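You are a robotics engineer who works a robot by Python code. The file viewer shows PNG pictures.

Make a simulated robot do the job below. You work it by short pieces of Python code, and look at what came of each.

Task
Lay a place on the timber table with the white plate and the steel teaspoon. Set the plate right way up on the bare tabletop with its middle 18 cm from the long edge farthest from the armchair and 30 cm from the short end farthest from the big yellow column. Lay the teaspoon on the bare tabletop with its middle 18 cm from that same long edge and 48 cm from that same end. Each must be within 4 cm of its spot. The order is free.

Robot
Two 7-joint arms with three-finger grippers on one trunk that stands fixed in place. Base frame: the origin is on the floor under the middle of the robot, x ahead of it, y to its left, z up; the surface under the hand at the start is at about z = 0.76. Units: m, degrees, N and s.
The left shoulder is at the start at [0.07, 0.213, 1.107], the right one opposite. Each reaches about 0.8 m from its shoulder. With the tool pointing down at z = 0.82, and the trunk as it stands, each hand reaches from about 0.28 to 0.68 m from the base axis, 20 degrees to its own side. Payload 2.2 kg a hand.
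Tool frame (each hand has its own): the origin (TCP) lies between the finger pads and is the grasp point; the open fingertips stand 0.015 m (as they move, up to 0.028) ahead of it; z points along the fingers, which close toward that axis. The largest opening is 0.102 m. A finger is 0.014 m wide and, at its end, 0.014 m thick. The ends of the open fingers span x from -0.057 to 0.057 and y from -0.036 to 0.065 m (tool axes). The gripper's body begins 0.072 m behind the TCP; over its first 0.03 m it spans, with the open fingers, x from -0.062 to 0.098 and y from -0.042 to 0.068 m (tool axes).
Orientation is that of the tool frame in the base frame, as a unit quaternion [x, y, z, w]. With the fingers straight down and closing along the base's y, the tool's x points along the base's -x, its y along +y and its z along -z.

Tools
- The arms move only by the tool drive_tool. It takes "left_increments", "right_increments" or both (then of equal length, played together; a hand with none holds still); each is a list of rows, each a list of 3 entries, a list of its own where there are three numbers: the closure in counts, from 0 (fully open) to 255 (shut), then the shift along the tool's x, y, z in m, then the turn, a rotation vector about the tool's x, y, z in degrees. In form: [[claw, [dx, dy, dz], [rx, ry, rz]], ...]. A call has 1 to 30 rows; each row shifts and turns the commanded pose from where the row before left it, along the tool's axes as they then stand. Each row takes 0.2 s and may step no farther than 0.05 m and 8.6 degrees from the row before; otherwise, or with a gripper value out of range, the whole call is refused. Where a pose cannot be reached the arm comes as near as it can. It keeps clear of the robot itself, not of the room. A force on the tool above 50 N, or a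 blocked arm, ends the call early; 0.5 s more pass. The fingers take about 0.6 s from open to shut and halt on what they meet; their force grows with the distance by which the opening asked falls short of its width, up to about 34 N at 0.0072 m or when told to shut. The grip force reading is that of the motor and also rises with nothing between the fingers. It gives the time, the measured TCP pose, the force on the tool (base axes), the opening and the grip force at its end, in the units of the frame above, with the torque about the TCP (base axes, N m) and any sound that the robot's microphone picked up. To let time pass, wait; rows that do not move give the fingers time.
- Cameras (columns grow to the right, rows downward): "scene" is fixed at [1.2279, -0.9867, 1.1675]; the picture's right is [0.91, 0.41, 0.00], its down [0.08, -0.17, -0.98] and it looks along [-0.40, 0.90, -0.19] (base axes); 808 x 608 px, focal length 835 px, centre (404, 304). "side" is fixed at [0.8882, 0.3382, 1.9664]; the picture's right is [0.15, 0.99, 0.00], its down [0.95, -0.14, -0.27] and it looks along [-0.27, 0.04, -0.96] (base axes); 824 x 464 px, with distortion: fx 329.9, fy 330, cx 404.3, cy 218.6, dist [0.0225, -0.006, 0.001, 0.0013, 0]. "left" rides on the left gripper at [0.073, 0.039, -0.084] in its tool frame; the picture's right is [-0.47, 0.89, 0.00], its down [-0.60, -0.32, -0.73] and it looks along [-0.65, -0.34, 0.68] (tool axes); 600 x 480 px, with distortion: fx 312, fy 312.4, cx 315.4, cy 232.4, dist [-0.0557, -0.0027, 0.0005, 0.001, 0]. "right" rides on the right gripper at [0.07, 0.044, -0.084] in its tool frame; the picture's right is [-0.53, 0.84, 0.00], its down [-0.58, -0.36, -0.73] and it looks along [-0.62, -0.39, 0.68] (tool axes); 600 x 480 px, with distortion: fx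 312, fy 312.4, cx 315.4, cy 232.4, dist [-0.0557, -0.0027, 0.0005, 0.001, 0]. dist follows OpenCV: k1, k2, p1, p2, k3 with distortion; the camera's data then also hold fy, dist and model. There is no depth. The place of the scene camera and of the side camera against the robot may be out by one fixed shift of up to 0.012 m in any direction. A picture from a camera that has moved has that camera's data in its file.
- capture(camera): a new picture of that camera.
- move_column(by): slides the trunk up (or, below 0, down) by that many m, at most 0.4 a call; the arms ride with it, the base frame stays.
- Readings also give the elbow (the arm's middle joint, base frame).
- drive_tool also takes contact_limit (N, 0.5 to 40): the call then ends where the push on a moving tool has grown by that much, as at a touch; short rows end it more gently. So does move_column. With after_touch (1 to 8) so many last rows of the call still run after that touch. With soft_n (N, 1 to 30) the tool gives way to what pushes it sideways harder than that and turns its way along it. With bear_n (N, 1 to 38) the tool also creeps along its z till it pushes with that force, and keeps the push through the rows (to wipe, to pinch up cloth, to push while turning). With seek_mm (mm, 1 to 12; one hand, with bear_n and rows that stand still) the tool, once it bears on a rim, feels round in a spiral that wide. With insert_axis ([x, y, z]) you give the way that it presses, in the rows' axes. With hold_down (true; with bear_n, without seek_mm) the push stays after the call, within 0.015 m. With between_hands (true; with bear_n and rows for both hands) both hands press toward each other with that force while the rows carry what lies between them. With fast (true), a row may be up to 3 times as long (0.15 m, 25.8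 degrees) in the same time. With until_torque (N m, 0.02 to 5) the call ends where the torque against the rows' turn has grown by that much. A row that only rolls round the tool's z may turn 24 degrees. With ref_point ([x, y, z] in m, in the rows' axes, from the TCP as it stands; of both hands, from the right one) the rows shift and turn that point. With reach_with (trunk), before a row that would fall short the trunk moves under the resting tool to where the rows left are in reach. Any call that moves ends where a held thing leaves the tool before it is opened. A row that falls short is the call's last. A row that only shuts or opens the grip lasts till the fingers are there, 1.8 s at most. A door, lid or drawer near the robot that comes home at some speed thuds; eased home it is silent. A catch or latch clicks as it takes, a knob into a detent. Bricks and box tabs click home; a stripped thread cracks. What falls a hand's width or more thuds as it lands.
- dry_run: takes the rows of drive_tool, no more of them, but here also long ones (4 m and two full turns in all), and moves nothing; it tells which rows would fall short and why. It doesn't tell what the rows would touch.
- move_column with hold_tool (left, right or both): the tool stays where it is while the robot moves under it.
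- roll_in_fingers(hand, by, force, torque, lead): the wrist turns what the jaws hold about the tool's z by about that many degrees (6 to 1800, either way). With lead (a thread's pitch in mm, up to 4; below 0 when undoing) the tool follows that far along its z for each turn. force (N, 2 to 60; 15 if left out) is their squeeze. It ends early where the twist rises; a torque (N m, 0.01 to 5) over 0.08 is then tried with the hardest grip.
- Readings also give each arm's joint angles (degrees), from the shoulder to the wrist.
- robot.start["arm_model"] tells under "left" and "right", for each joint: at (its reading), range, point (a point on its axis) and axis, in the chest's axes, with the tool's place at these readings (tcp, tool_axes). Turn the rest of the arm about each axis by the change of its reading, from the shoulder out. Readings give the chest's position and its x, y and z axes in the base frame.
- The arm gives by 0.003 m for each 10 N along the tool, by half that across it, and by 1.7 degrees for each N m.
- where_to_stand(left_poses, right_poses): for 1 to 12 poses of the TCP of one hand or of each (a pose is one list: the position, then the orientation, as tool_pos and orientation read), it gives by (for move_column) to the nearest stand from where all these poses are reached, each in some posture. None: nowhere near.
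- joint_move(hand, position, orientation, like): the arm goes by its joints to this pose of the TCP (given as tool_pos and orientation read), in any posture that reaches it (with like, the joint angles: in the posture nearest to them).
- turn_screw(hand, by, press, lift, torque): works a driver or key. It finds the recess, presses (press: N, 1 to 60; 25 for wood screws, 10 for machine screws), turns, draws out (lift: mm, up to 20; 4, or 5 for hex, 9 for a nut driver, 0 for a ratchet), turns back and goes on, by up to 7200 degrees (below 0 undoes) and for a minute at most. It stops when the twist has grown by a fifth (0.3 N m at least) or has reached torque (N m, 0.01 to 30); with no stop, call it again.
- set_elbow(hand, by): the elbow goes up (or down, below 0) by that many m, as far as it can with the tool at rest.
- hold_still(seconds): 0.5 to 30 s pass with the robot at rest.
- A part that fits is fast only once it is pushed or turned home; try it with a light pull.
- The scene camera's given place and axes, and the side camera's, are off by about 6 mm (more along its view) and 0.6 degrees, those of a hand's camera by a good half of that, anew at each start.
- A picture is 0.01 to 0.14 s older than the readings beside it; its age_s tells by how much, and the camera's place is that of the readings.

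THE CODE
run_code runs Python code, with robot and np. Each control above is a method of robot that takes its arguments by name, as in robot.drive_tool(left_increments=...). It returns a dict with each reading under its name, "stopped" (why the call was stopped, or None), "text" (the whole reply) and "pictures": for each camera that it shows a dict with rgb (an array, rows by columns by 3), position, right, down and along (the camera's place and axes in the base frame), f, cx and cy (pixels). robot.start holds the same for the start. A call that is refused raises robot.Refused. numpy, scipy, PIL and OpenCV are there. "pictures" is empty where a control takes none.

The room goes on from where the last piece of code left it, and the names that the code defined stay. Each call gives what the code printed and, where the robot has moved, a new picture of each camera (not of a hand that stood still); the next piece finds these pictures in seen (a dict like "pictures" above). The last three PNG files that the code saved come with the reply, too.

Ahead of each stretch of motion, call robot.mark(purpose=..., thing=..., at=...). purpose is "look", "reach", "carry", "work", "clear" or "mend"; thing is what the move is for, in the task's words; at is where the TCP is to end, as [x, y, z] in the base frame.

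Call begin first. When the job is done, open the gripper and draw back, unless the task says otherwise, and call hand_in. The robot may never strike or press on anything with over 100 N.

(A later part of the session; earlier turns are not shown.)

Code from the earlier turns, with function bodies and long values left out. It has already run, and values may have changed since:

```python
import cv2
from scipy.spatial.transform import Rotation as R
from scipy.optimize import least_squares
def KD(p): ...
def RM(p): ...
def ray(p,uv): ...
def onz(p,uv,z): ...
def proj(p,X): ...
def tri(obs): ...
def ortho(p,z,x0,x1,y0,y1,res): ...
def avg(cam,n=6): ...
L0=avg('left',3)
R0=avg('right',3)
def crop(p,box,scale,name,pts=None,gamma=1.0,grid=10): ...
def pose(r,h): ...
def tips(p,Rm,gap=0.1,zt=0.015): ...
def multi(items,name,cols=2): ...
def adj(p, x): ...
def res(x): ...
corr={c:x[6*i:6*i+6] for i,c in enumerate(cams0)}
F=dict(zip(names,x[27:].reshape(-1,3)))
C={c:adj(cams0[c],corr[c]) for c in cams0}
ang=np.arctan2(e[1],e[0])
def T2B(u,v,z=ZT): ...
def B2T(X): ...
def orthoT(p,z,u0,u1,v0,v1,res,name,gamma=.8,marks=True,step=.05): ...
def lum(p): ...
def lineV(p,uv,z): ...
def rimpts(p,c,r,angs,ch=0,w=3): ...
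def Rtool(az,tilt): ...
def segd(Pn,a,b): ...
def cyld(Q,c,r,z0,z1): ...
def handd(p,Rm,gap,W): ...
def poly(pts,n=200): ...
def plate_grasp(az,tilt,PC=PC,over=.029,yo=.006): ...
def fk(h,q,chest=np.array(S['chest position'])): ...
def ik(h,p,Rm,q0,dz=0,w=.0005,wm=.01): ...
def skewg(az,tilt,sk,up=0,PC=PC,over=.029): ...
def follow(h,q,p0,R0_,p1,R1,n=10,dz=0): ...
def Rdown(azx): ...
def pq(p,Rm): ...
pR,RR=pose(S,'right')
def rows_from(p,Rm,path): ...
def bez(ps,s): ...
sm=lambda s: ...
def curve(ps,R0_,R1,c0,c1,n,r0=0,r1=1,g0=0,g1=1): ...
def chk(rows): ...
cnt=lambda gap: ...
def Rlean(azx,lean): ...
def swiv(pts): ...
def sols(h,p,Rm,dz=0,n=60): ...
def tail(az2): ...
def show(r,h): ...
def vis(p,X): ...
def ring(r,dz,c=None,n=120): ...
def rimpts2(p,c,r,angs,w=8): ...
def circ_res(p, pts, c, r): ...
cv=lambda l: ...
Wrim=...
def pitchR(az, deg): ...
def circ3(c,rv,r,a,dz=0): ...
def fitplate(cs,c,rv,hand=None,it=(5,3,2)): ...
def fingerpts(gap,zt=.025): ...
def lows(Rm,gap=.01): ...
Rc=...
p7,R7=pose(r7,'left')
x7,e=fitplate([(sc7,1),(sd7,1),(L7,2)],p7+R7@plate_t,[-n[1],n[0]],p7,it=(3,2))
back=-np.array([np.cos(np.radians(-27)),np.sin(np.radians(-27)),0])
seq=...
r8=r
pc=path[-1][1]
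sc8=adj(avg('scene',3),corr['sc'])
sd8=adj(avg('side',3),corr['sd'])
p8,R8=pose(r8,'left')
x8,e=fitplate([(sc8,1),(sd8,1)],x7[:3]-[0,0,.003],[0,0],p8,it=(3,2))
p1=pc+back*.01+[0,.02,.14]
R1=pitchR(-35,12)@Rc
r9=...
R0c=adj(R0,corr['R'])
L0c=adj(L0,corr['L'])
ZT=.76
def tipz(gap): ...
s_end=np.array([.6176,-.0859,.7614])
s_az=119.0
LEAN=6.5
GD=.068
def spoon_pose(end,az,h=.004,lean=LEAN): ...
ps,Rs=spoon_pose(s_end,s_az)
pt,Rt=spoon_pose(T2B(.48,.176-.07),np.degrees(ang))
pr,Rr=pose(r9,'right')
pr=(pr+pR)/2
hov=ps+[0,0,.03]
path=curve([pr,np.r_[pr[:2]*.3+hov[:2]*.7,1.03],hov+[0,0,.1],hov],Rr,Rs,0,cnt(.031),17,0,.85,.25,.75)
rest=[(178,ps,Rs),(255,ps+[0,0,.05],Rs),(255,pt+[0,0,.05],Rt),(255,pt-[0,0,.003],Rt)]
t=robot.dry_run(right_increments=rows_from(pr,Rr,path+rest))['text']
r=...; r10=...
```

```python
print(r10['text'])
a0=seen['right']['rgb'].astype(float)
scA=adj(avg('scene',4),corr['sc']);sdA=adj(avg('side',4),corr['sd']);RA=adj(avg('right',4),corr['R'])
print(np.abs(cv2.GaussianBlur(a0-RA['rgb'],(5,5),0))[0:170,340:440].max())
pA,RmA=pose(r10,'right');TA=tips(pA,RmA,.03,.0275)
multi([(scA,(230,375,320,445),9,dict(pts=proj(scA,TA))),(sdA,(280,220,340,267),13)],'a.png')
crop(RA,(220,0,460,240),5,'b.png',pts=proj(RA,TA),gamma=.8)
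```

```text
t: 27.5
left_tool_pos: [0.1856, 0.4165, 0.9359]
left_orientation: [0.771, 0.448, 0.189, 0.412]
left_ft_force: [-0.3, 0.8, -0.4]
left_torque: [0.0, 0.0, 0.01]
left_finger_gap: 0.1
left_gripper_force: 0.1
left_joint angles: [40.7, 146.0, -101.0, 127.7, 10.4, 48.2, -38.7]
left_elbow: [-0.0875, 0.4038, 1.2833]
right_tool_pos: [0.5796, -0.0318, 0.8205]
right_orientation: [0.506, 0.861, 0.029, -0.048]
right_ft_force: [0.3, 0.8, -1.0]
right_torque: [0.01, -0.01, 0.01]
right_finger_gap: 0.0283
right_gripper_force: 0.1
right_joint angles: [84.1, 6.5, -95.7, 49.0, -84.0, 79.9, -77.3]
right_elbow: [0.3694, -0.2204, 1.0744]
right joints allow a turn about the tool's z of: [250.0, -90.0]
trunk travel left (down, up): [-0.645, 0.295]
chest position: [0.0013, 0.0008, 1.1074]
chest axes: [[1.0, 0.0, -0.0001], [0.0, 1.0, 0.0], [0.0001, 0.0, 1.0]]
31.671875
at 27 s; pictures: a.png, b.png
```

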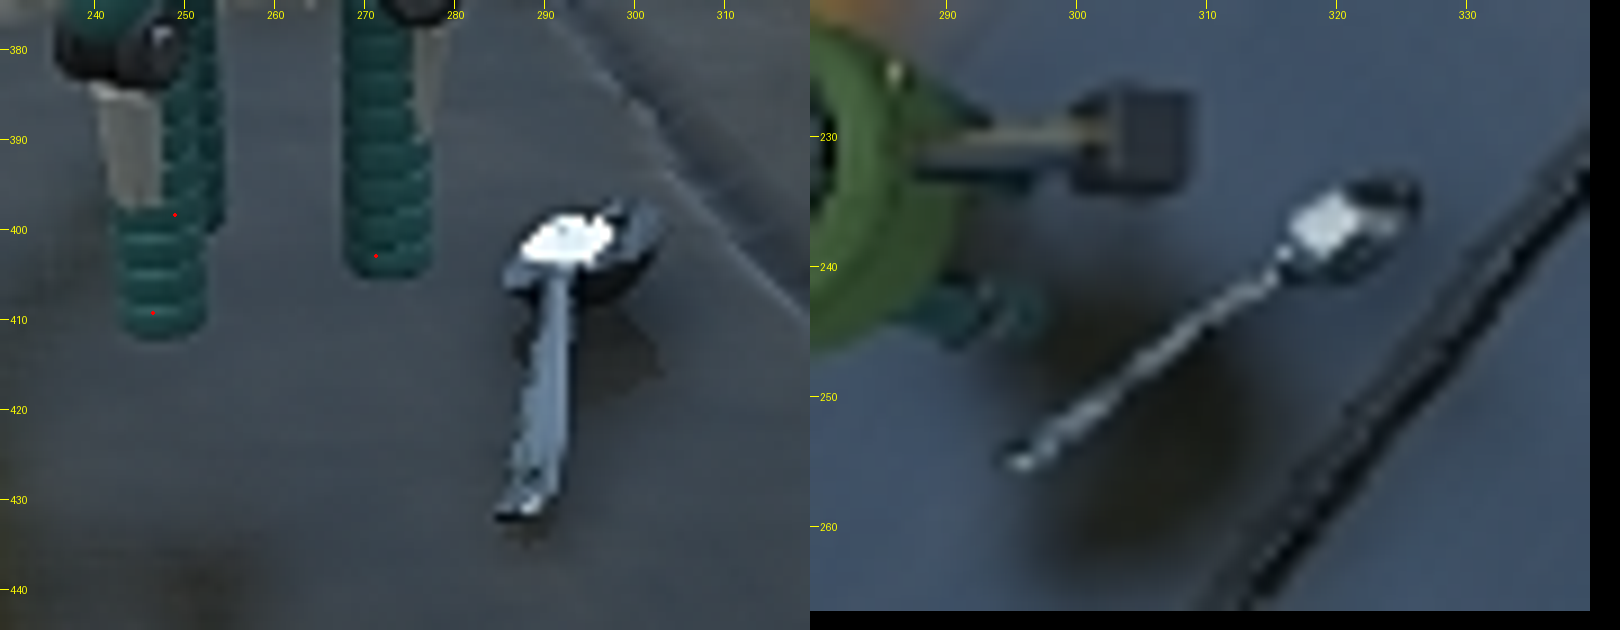

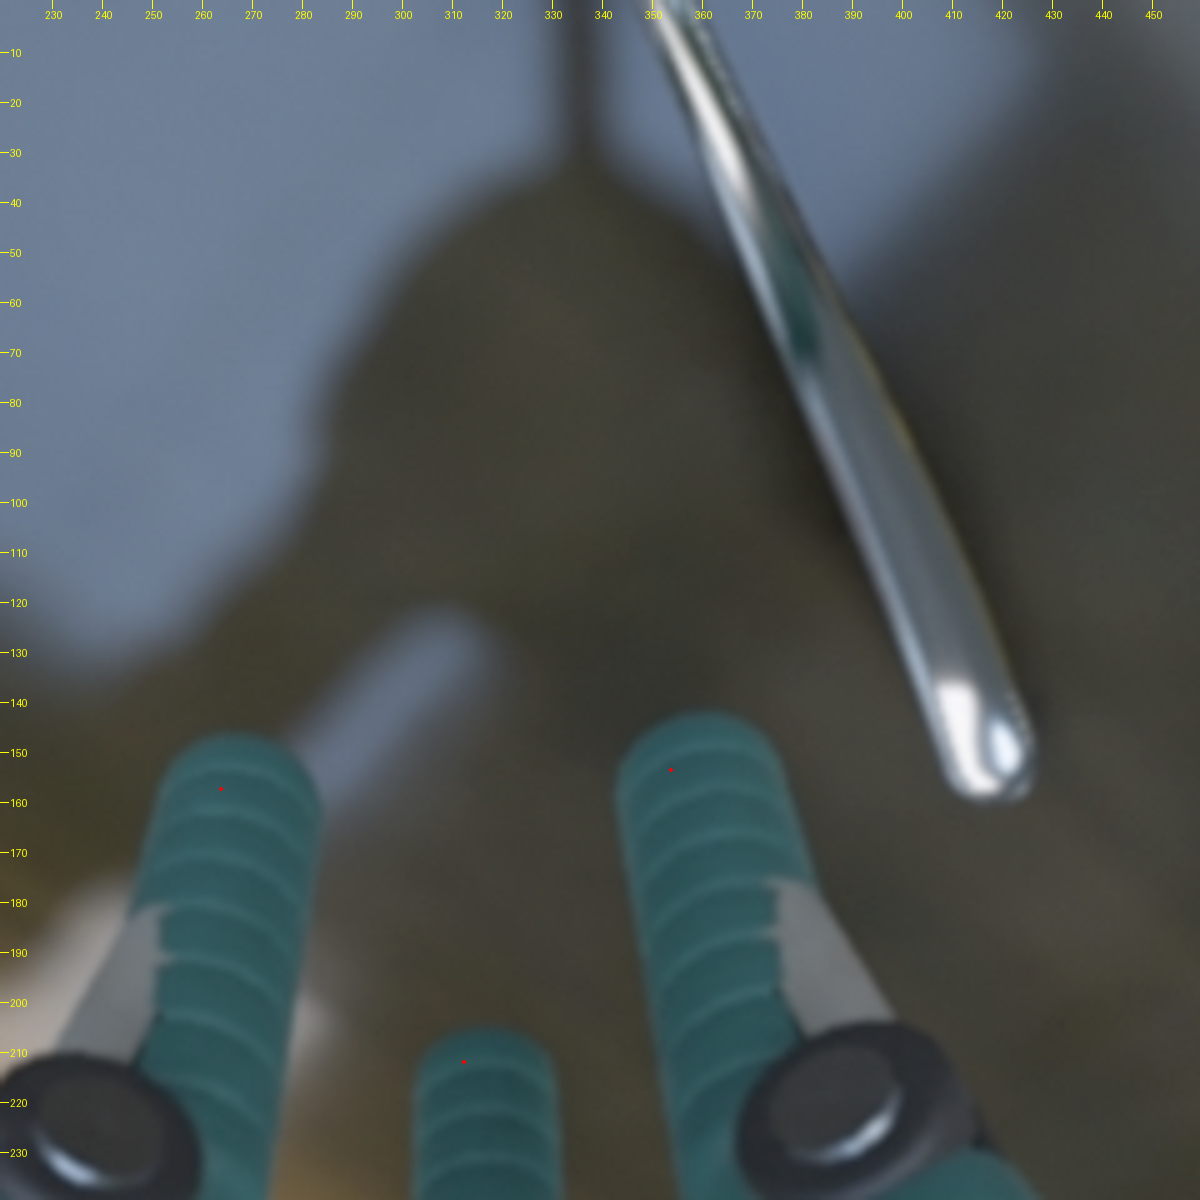

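```python
RAraw=avg('right',2);print(np.abs(cv2.GaussianBlur(RAraw['rgb'].astype(float)-RA['rgb'],(5,5),0))[0:170,340:440].max())
TR0=tips(pR,RR,.102,.0145)
def f(d):
    c=corr['R']+d;A_=adj(RAraw,c);B_=adj(R0,c)
    return np.r_[(proj(A_,TA)-[(359.5,154),(316.5,213),(266.5,158)]).ravel()/1.5,(proj(B_,F['se'])-(310.5,182.5))/.7,(proj(B_,F['sb'])-(348.3,129.7))/.7,(proj(B_,F['gl'])-(406.5,301))/1,d[:3]/np.radians(.2),d[3:]/.002]
s=least_squares(f,np.zeros(6),x_scale=.001);print(s.x,s.fun.round(1));corr['R']=corr['R']+s.x;RA=adj(RAraw,corr['R'])
E=tri([(scA,(287.5,431.8)),(sdA,(294.8,255.3)),(RA,(419,159.3))]);print('end',E,onz(RA,(419,159.3),.7615))
N=tri([(scA,(291.5,405.5)),(sdA,(315.7,240.3))]);print('neck',N)
Tp=tri([(scA,(299,397)),(sdA,(326.5,234.3))]);print('tip',Tp)
d=Tp[0]-E[0];print(np.degrees(np.arctan2(d[1],d[0])),np.linalg.norm(d))
for (a_,b_),z in zip([((348,0),(358,0)),((364,40),(378,40)),((380,80),(399,80)),((397,120),(416,120)),((407,148),(426,148))],[.772,.7705,.768,.764,.762]):
    A_,B_=onz(RA,a_,z),onz(RA,b_,z);print((A_+B_)/2,abs((A_-B_)@Rdown(115)[:,1]))
s_end2=E[0];az2=np.degrees(np.arctan2(d[1],d[0]))
ps2,Rs2=spoon_pose(s_end2,az2);print(ps2)
print(robot.dry_run(right_increments=rows_from(pA,RmA,[(178,ps2+[0,0,.02],Rs2),(178,ps2-[0,0,.003],Rs2),(255,ps2+[0,0,.05],Rs2),(255,pt+[0,0,.05],Rt),(255,pt-[0,0,.003],Rt)]))['text'])
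```

```text
10.6875
[-0.0001 -0.004  -0.0013 -0.0022 -0.0005  0.001 ] [-1.   0.1 -0.7 -0.1  0.5 -0.1  0.3  0.   0.9 -0.   0.1  0.  -0.  -1.1
 -0.4 -1.1 -0.2  0.5]
end (array([ 0.633 , -0.0355,  0.7611]), [array([-0.4, -0.2]), array([-0.8, -0.1]), array([ 2.4, -6. ])]) [ 0.6322 -0.0388  0.7615]
neck (array([0.59  , 0.0479, 0.769 ]), [array([0.6, 0.2]), array([-0.1, -0.2])])
tip (array([0.5752, 0.09  , 0.7692]), [array([-0.8, -0.2]), array([0.2, 0.3])])
114.71465833314349 0.13844978683736775
[0.5952 0.0338 0.772 ] 0.0032700501553620353
[0.6026 0.0199 0.7705] 0.00494039163021561
[0.6117 0.0036 0.768 ] 0.00733077357228197
[ 0.6222 -0.0161  0.764 ] 0.008152913288786808
[ 0.6297 -0.032   0.762 ] 0.008775336602948373
[0.602  0.0217 0.7913]
right hand would fall short: row 1, 2, 3 (row 1: the arm is stretched; short by 0.01 m and 1.0 degrees; another posture of the arm reaches the last pose; with reach_with the robot looks for a place from which the rows are in reach)
at 27 s; pictures: scene, side
```

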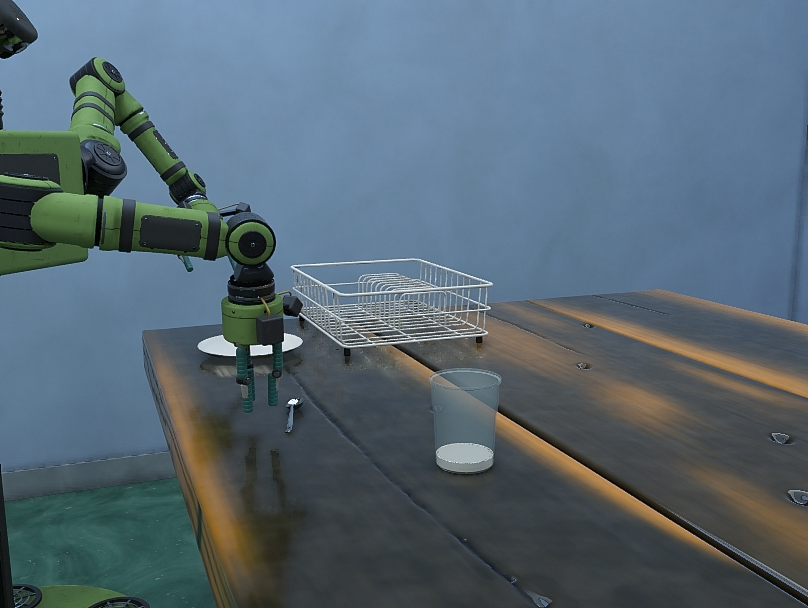

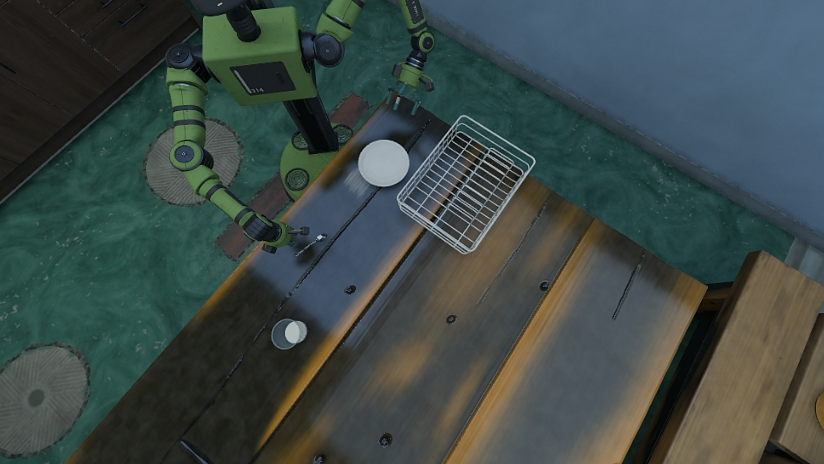

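```python
GD=.066
def spoon_pose(end,az,h=.004,lean=LEAN,roll=0):
    Rm=Rlean(az,lean)@R.from_euler('x',-roll,degrees=True).as_matrix();g=np.r_[end[:2],ZT+h]+Rdown(az)[:,0]*GD
    return g-Rm@[0,.004,.0275],Rm
s_end2=np.array([.6325,-.0378,.7615]);az2=116.3
pt,Rt=spoon_pose(T2B(.48,.176-.07),np.degrees(ang))
good=[]
for roll in (2,3,4,5,6,7):
    ps2,Rs2=spoon_pose(s_end2,az2,roll=roll);m=Rdown(az2)[:,1]*.003
    t=robot.dry_run(right_increments=rows_from(pA,RmA,[(178,ps2+[0,0,.014],Rs2),(178,ps2-[0,0,.004]+m,Rs2),(255,ps2+[0,0,.04],Rs2),(255,pt+[0,0,.04],Rt),(255,pt-[0,0,.003],Rt)]))['text'];print(roll,t)
    if 'every row' in t: good.append(roll)
if good:
    ROLL=good[0]+1;ps2,Rs2=spoon_pose(s_end2,az2,roll=ROLL);hov=ps2+[0,0,.014]
    path=curve([pA,np.r_[hov[:2],pA[2]+.003],hov],RmA,Rs2,cnt(.031),cnt(.031),7,0,.8)
    robot.mark(purpose='reach',thing='steel teaspoon',at=[float(v) for v in ps2])
    r=robot.drive_tool(right_increments=rows_from(pA,RmA,path));show(r,'right');r11=r;print(hov)
```

```text
2 right hand would fall short: row 2 (row 2: the arm is stretched; short by 0.01 m and 0.0 degrees; another posture of the arm reaches the last pose; with reach_with the robot looks for a place from which the rows are in reach)
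3 every row is in reach
4 every row is in reach
5 every row is in reach
6 every row is in reach
7 every row is in reach
stopped None t 29.2
  tool_pos [0.6013, 0.0169, 0.8062]
  orientation [0.527, 0.847, 0.058, -0.034]
  ft_force [-0.5, -0.1, -0.5]
  torque [0.01, 0.01, 0.01]
  finger_gap 0.0283
  gripper_force 0.1
  joint angles [81.5, -6.0, -94.9, 30.5, -84.7, 76.0, -80.4]
  elbow [0.3631, -0.1524, 1.0625]
  {"right joints allow a turn about the tool's z of": [250.0, -90.0], 'trunk travel left (down, up)': [-0.645, 0.295], 'chest position': [0.0012, 0.0007, 1.1074]}
[0.5993 0.016  0.805 ]
at 29 s; pictures: scene, right, side
```

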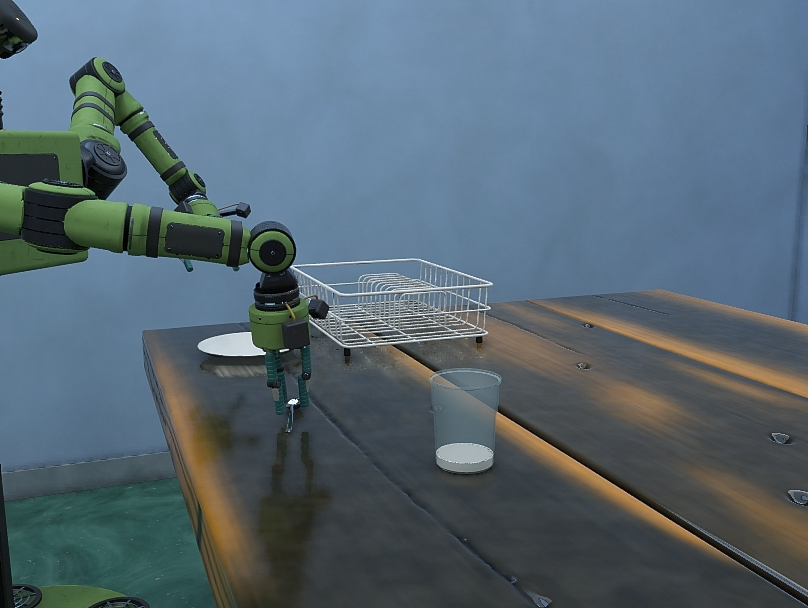

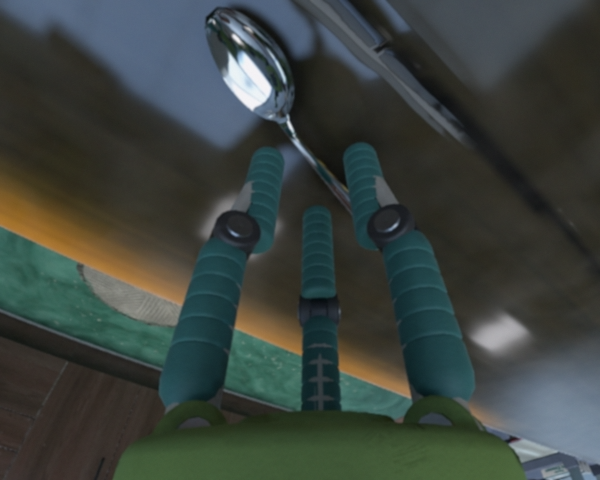

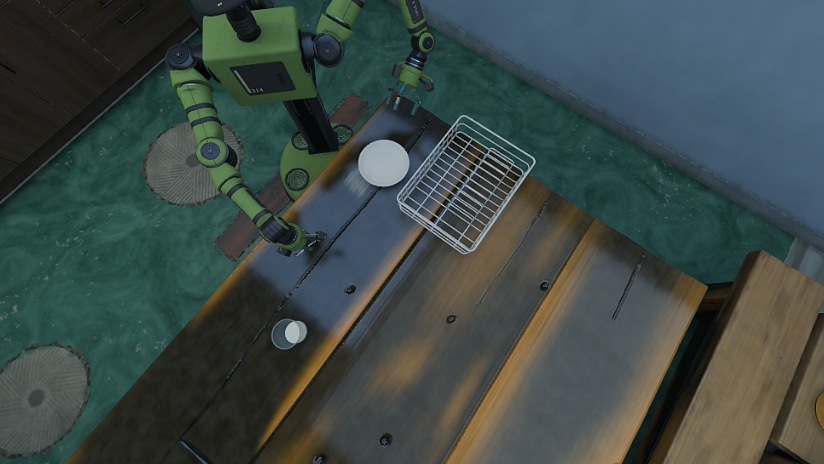

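```python
scB=adj(avg('scene',4),corr['sc']);RB=adj(avg('right',4),corr['R'])
pB,RmB=pose(r11,'right');TB=tips(pB,RmB,.03,.0275);print(TB)
prof=lambda s:np.interp(s,[0,.025,.046,.065,.082,.093,.14],[.7615,.764,.768,.7705,.772,.7715,.7695])
line=np.array([np.r_[(s_end2+Rdown(az2)[:,0]*s)[:2],prof(s)] for s in np.arange(0,.141,.01)])
crop(RB,(180,0,420,260),4.5,'b.png',pts=proj(RB,np.r_[TB,line]),gamma=.8)
crop(scB,(255,365,335,455),11,'a.png',pts=proj(scB,np.r_[TB,line]),gamma=.7)
print((onz(RB,[(284,122),(312,160),(340,194)],.771)-pB-RmB[:,2]*.0275)@Rdown(az2))
```

```text
[[ 0.6211  0.0302  0.7803]
 [ 0.6    -0.0012  0.776 ]
 [ 0.5831  0.0327  0.7805]]
[[ 0.0262  0.0005  0.0079]
 [ 0.0054  0.0008  0.0079]
 [-0.017   0.0025  0.0079]]
at 29 s; pictures: b.png, a.png
```

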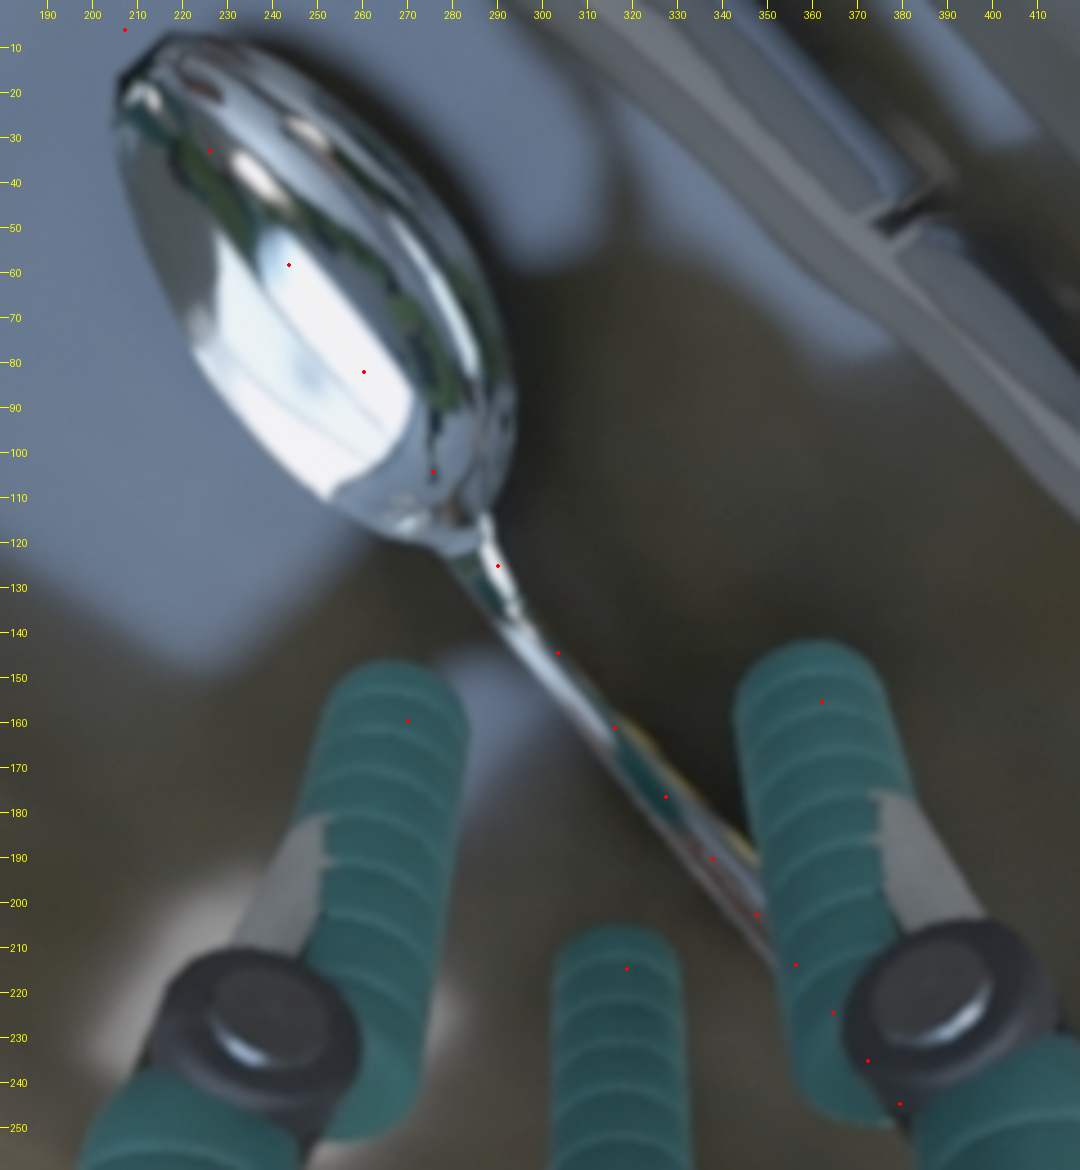

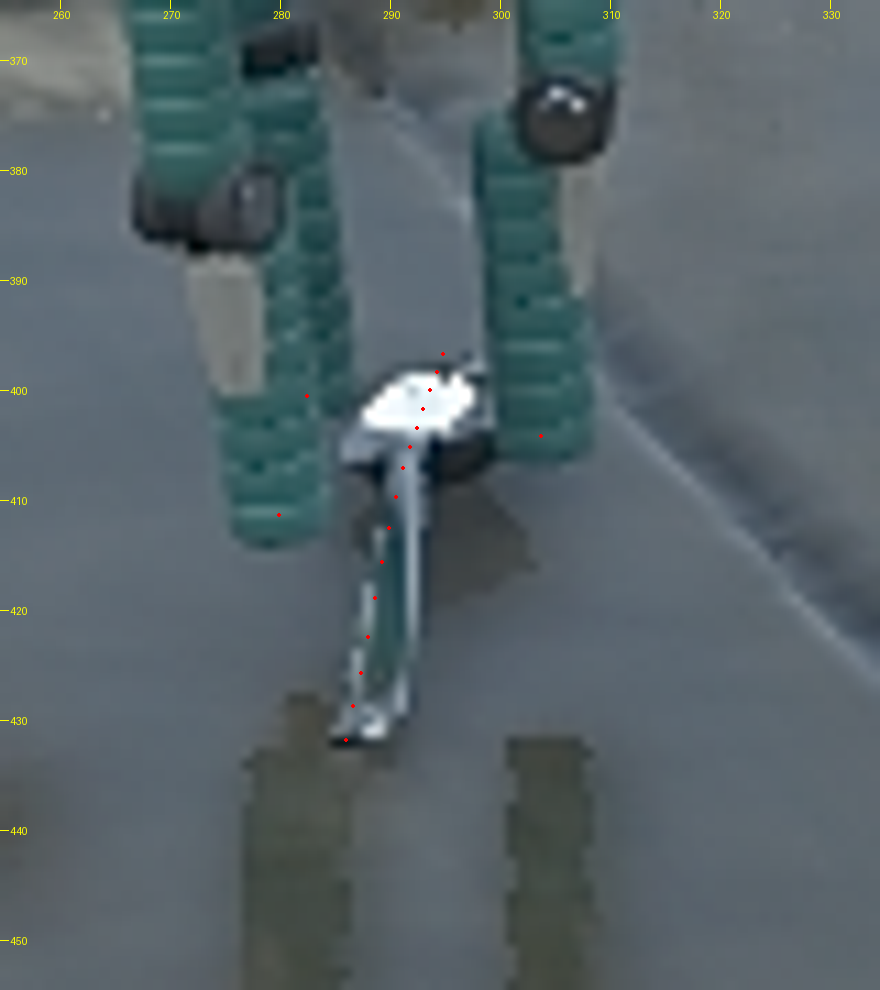

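```python
pc,Rc=hov.copy(),Rs2.copy();c=cnt(.031)
path=[(c,pc-[0,0,.005],Rc),(c,pc-[0,0,.010],Rc),(c,pc-[0,0,.0135],Rc),(198,pc-[0,0,.0145],Rc),(214,pc-[0,0,.0155],Rc),(232,pc-[0,0,.0158],Rc),(255,pc-[0,0,.0158],Rc),(255,pc-[0,0,.0158],Rc)]
r=robot.drive_tool(right_increments=rows_from(pc,Rc,path),contact_limit=6);show(r,'right');r12=r;pc=path[-1][1]
scB=adj(avg('scene',3),corr['sc']);crop(scB,(255,365,335,455),11,'a.png',gamma=.7)
```

```text
stopped None t 31.4
  tool_pos [0.6007, 0.017, 0.791]
  orientation [0.528, 0.847, 0.059, -0.032]
  ft_force [0.8, -0.4, 2.0]
  torque [0.03, 0.01, 0.02]
  finger_gap 0.0084
  gripper_force 34.2
  joint angles [79.9, -6.8, -95.2, 28.5, -85.0, 74.5, -81.7]
  elbow [0.3611, -0.147, 1.0527]
  {"right joints allow a turn about the tool's z of": [250.0, -90.0], 'trunk travel left (down, up)': [-0.645, 0.295], 'chest position': [0.0009, 0.0007, 1.1074]}
at 31 s; pictures: scene, right, side, a.png
```

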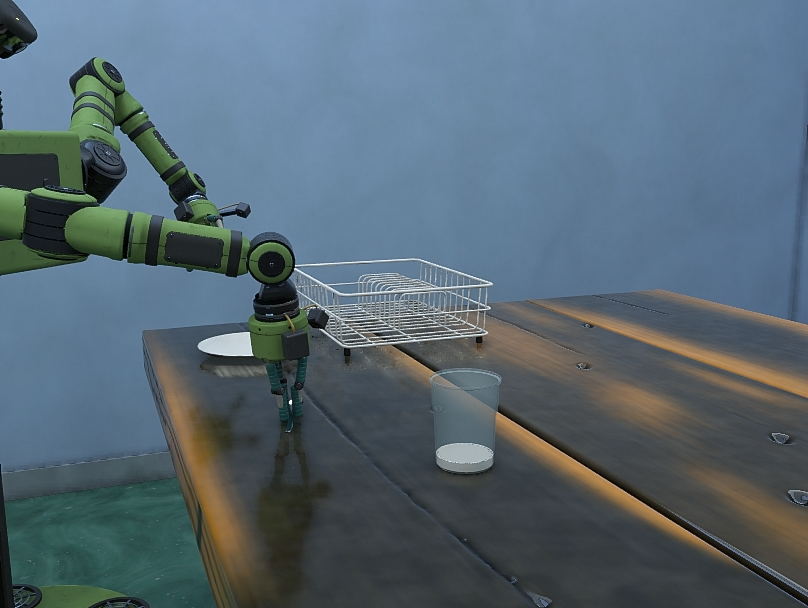

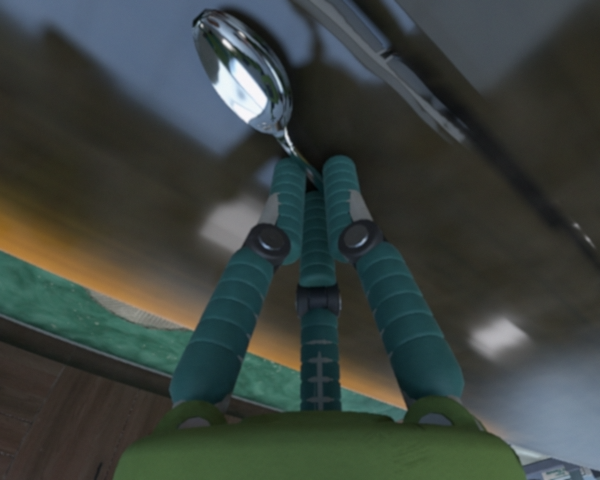

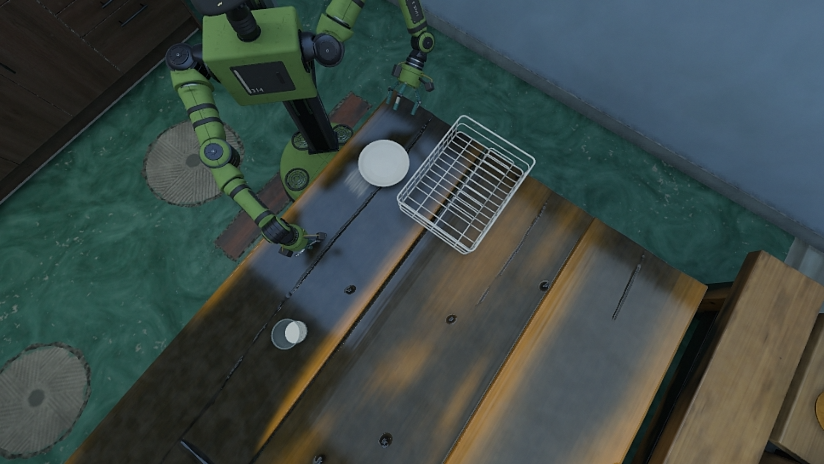

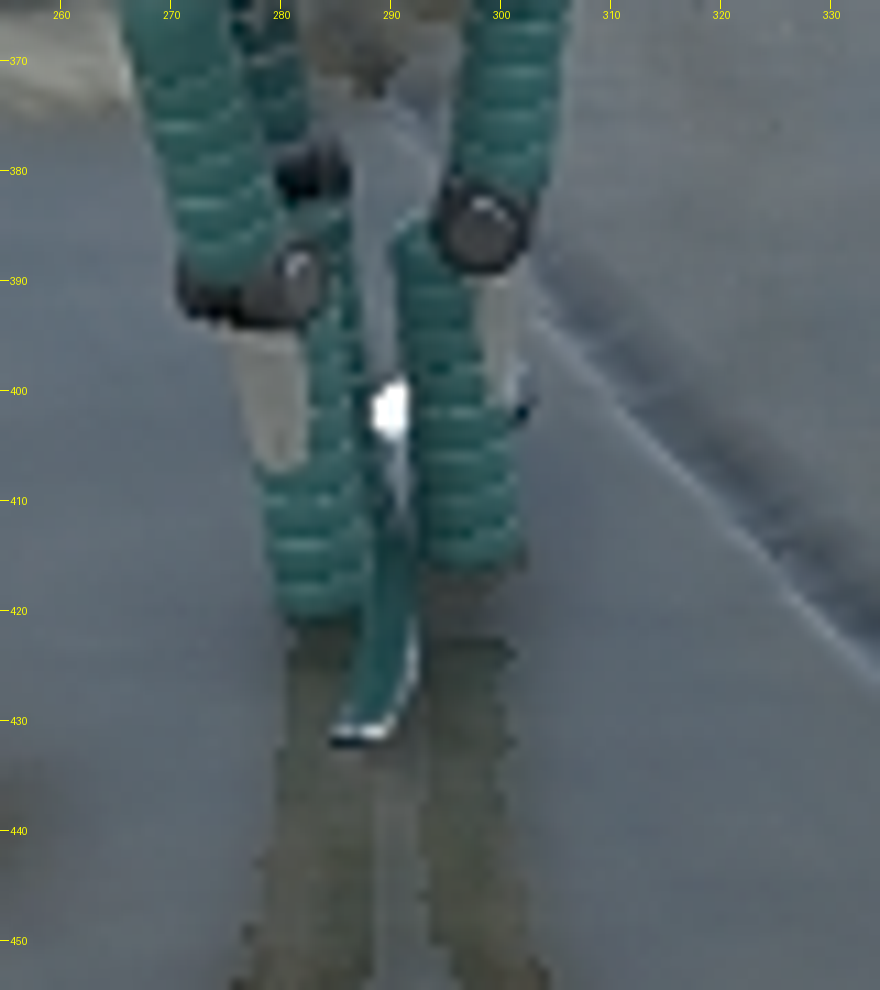

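```python
pt,Rt=spoon_pose(T2B(.48,.176-.069),np.degrees(ang));zg=pc[2]
p1=np.r_[pt[:2],zg+.009]
path=curve([pc,pc+[-.004,0,.06],p1+[0,0,.05],p1],Rc,Rt,255,255,19,.1,.92)
rows=rows_from(pc,Rc,path);print(chk(rows))
t=robot.dry_run(right_increments=rows_from(pc,Rc,path+[(255,p1-[0,0,.012],Rt)]))['text'];print(t,handd(p1,Rt,.1,Wrim))
if 'every row' in t:
    robot.mark(purpose='carry',thing='steel teaspoon',at=[float(pt[0]),float(pt[1]),float(zg)])
    r=robot.drive_tool(right_increments=rows);show(r,'right');r13=r;pc,Rc=p1,Rt;print(p1)
```

```text
(np.float64(0.02920178063711374), np.float64(6.765558945958406))
every row is in reach {'body': np.float64(0.10915241979629983), 'fing': np.float64(0.10695430603076518)}
stopped None t 35.5
  tool_pos [0.4408, 0.205, 0.7988]
  orientation [0.922, 0.384, 0.051, -0.021]
  ft_force [0.0, -0.9, -1.0]
  torque [-0.02, 0.03, 0.01]
  finger_gap 0.0084
  gripper_force 34.2
  joint angles [82.3, -23.1, -102.3, 52.6, -93.4, 72.9, 32.1]
  elbow [0.3334, -0.0692, 1.0681]
  {"right joints allow a turn about the tool's z of": [140.0, -200.0], 'trunk travel left (down, up)': [-0.645, 0.295], 'chest position': [0.0012, 0.0008, 1.1074]}
[0.4389 0.2059 0.7982]
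at 35 s; pictures: scene, right, side
```

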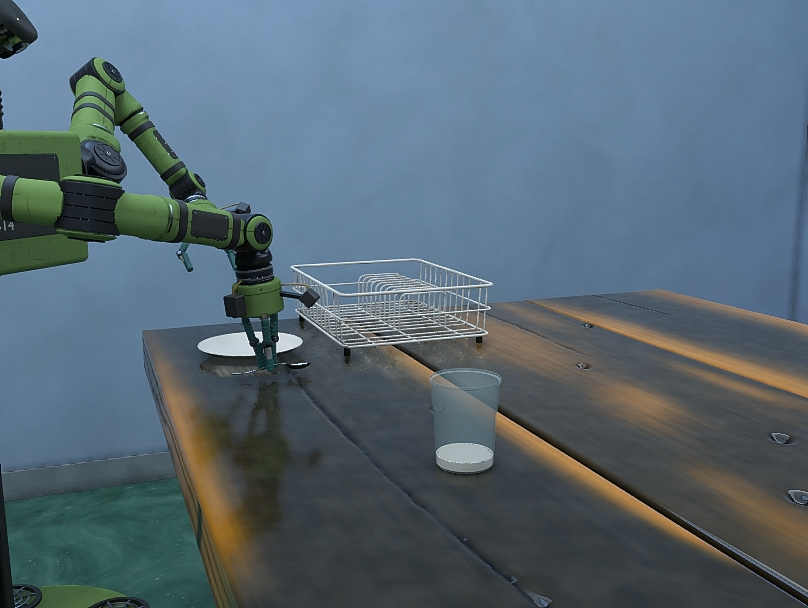

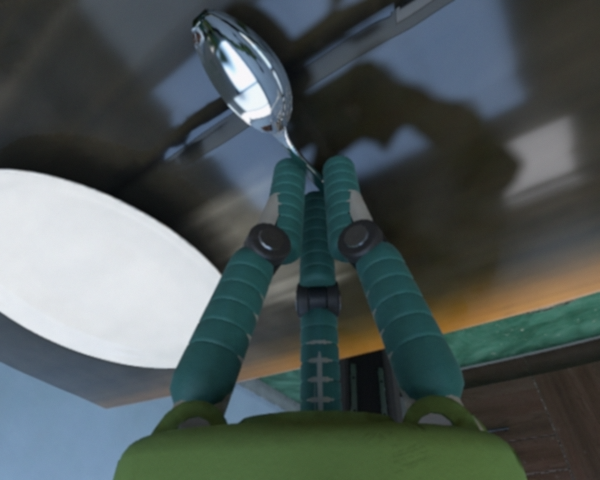

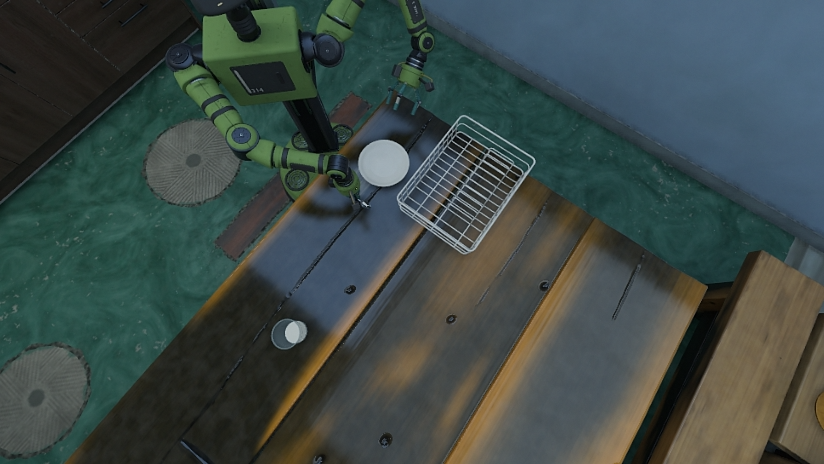

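```python
dz=np.cumsum([.003,.002,.0015,.001,.001,.0008,.0007])
r=robot.drive_tool(right_increments=rows_from(pc,Rc,[(255,pc-[0,0,d],Rc) for d in dz]),contact_limit=2.5);show(r,'right');r14=r
scC=adj(avg('scene',3),corr['sc']);crop(scC,(220,340,325,400),12,'a.png',gamma=.7)
```

```text
stopped None t 37.0
  tool_pos [0.4419, 0.2064, 0.7903]
  orientation [0.921, 0.384, 0.052, -0.022]
  ft_force [-1.5, -0.3, 1.5]
  torque [0.01, -0.01, 0.01]
  finger_gap 0.0084
  gripper_force 34.6
  joint angles [81.4, -23.4, -102.9, 51.8, -93.9, 72.1, 31.8]
  elbow [0.3341, -0.0679, 1.061]
  {"right joints allow a turn about the tool's z of": [140.0, -200.0], 'trunk travel left (down, up)': [-0.645, 0.295], 'chest position': [0.001, 0.0007, 1.1075]}
at 37 s; pictures: scene, right, side, a.png
```

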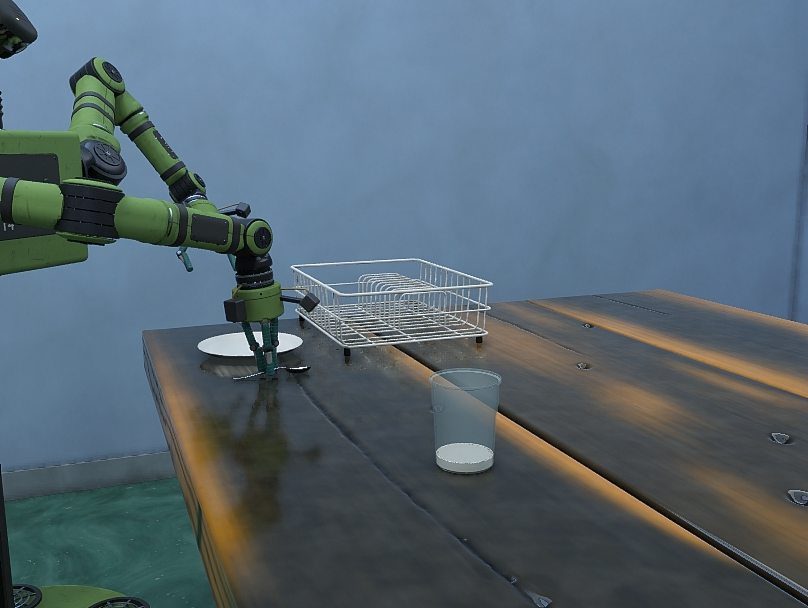

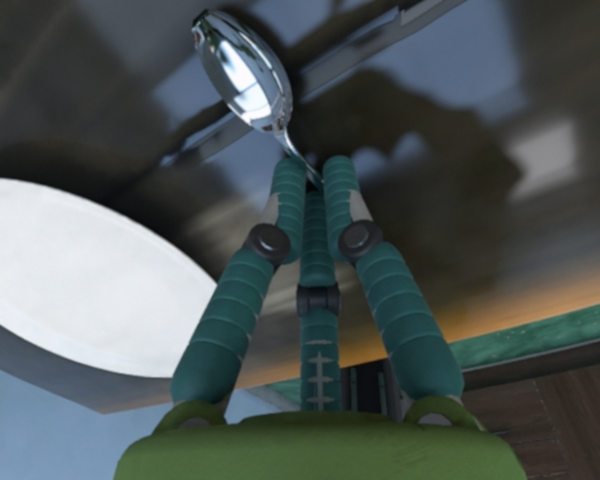

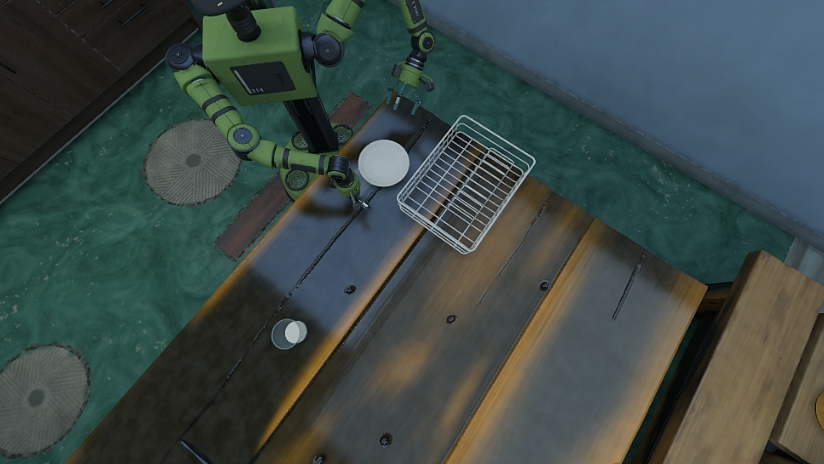

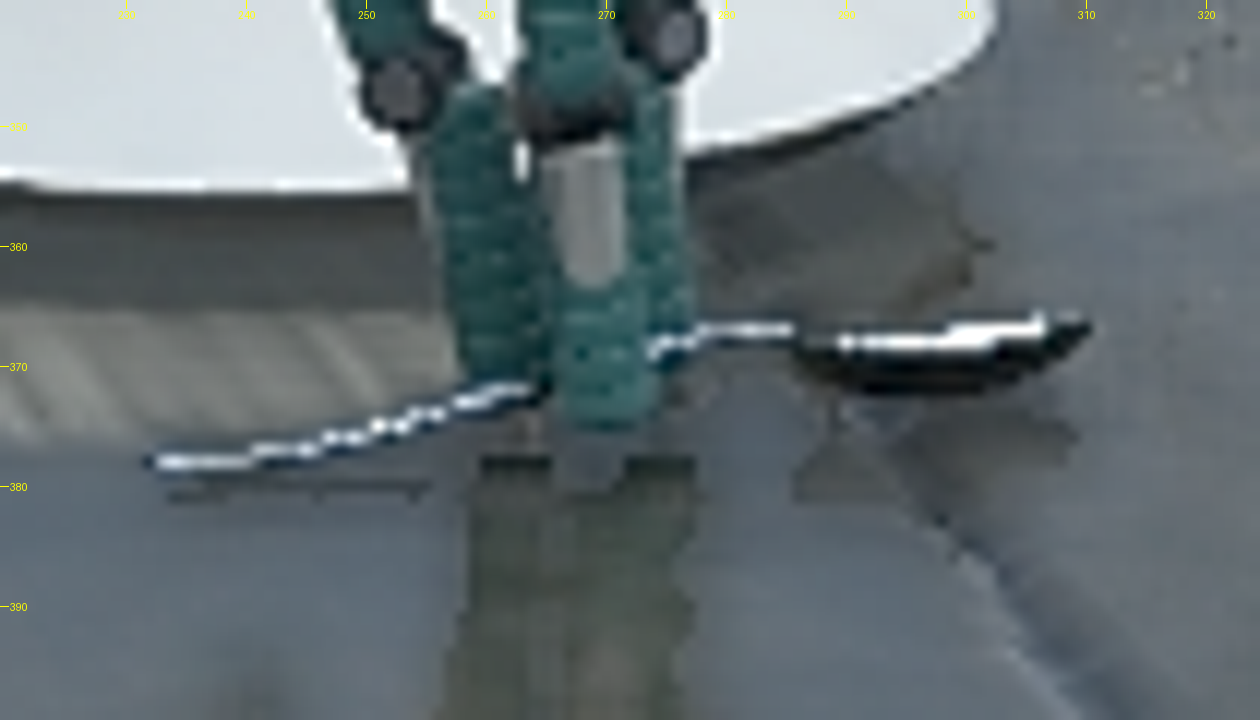

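```python
pc=pc-[0,0,.01]
p0=pc+[0,0,.003];p1=np.array([.44,.03,.95])
path=[(cnt(.017),pc+[0,0,.0005],Rc),(cnt(.024),pc+[0,0,.0017],Rc),(cnt(.03),p0,Rc)]+curve([p0,p0+[0,0,.11],p1],Rc,Rc,cnt(.03),0,12,0,1,.3,.8)
rows=rows_from(pc,Rc,path);t=robot.dry_run(right_increments=rows)['text'];print(t,chk(rows))
if 'every row' in t:
    robot.mark(purpose='clear',thing='steel teaspoon',at=[float(v) for v in p1])
    r=robot.drive_tool(right_increments=rows);show(r,'right');r15=r
    scD=adj(avg('scene',4),corr['sc']);sdD=adj(avg('side',4),corr['sd'])
    orthoT(sdD,.765,-.1,1.1,-.1,.75,.001,'a.png')
    multi([(scD,(215,345,325,400),7,dict(gamma=.7)),(sdD,(325,175,385,225),11)],'b.png')
```

```text
every row is in reach (np.float64(0.032276639217134), np.float64(4.5283978727359175e-15))
stopped None t 41.2
  tool_pos [0.4422, 0.0307, 0.9507]
  orientation [0.922, 0.383, 0.051, -0.024]
  ft_force [0.0, 0.1, 0.6]
  torque [-0.01, -0.03, -0.03]
  finger_gap 0.0998
  gripper_force 0.0
  joint angles [99.6, 14.3, -91.0, 97.6, -84.4, 84.9, 38.2]
  elbow [0.365, -0.2594, 1.1599]
  {"right joints allow a turn about the tool's z of": [130.0, -210.0], 'trunk travel left (down, up)': [-0.645, 0.295], 'chest position': [0.0012, 0.0008, 1.1074]}
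at 41 s; pictures: scene, right, side, a.png, b.png
```

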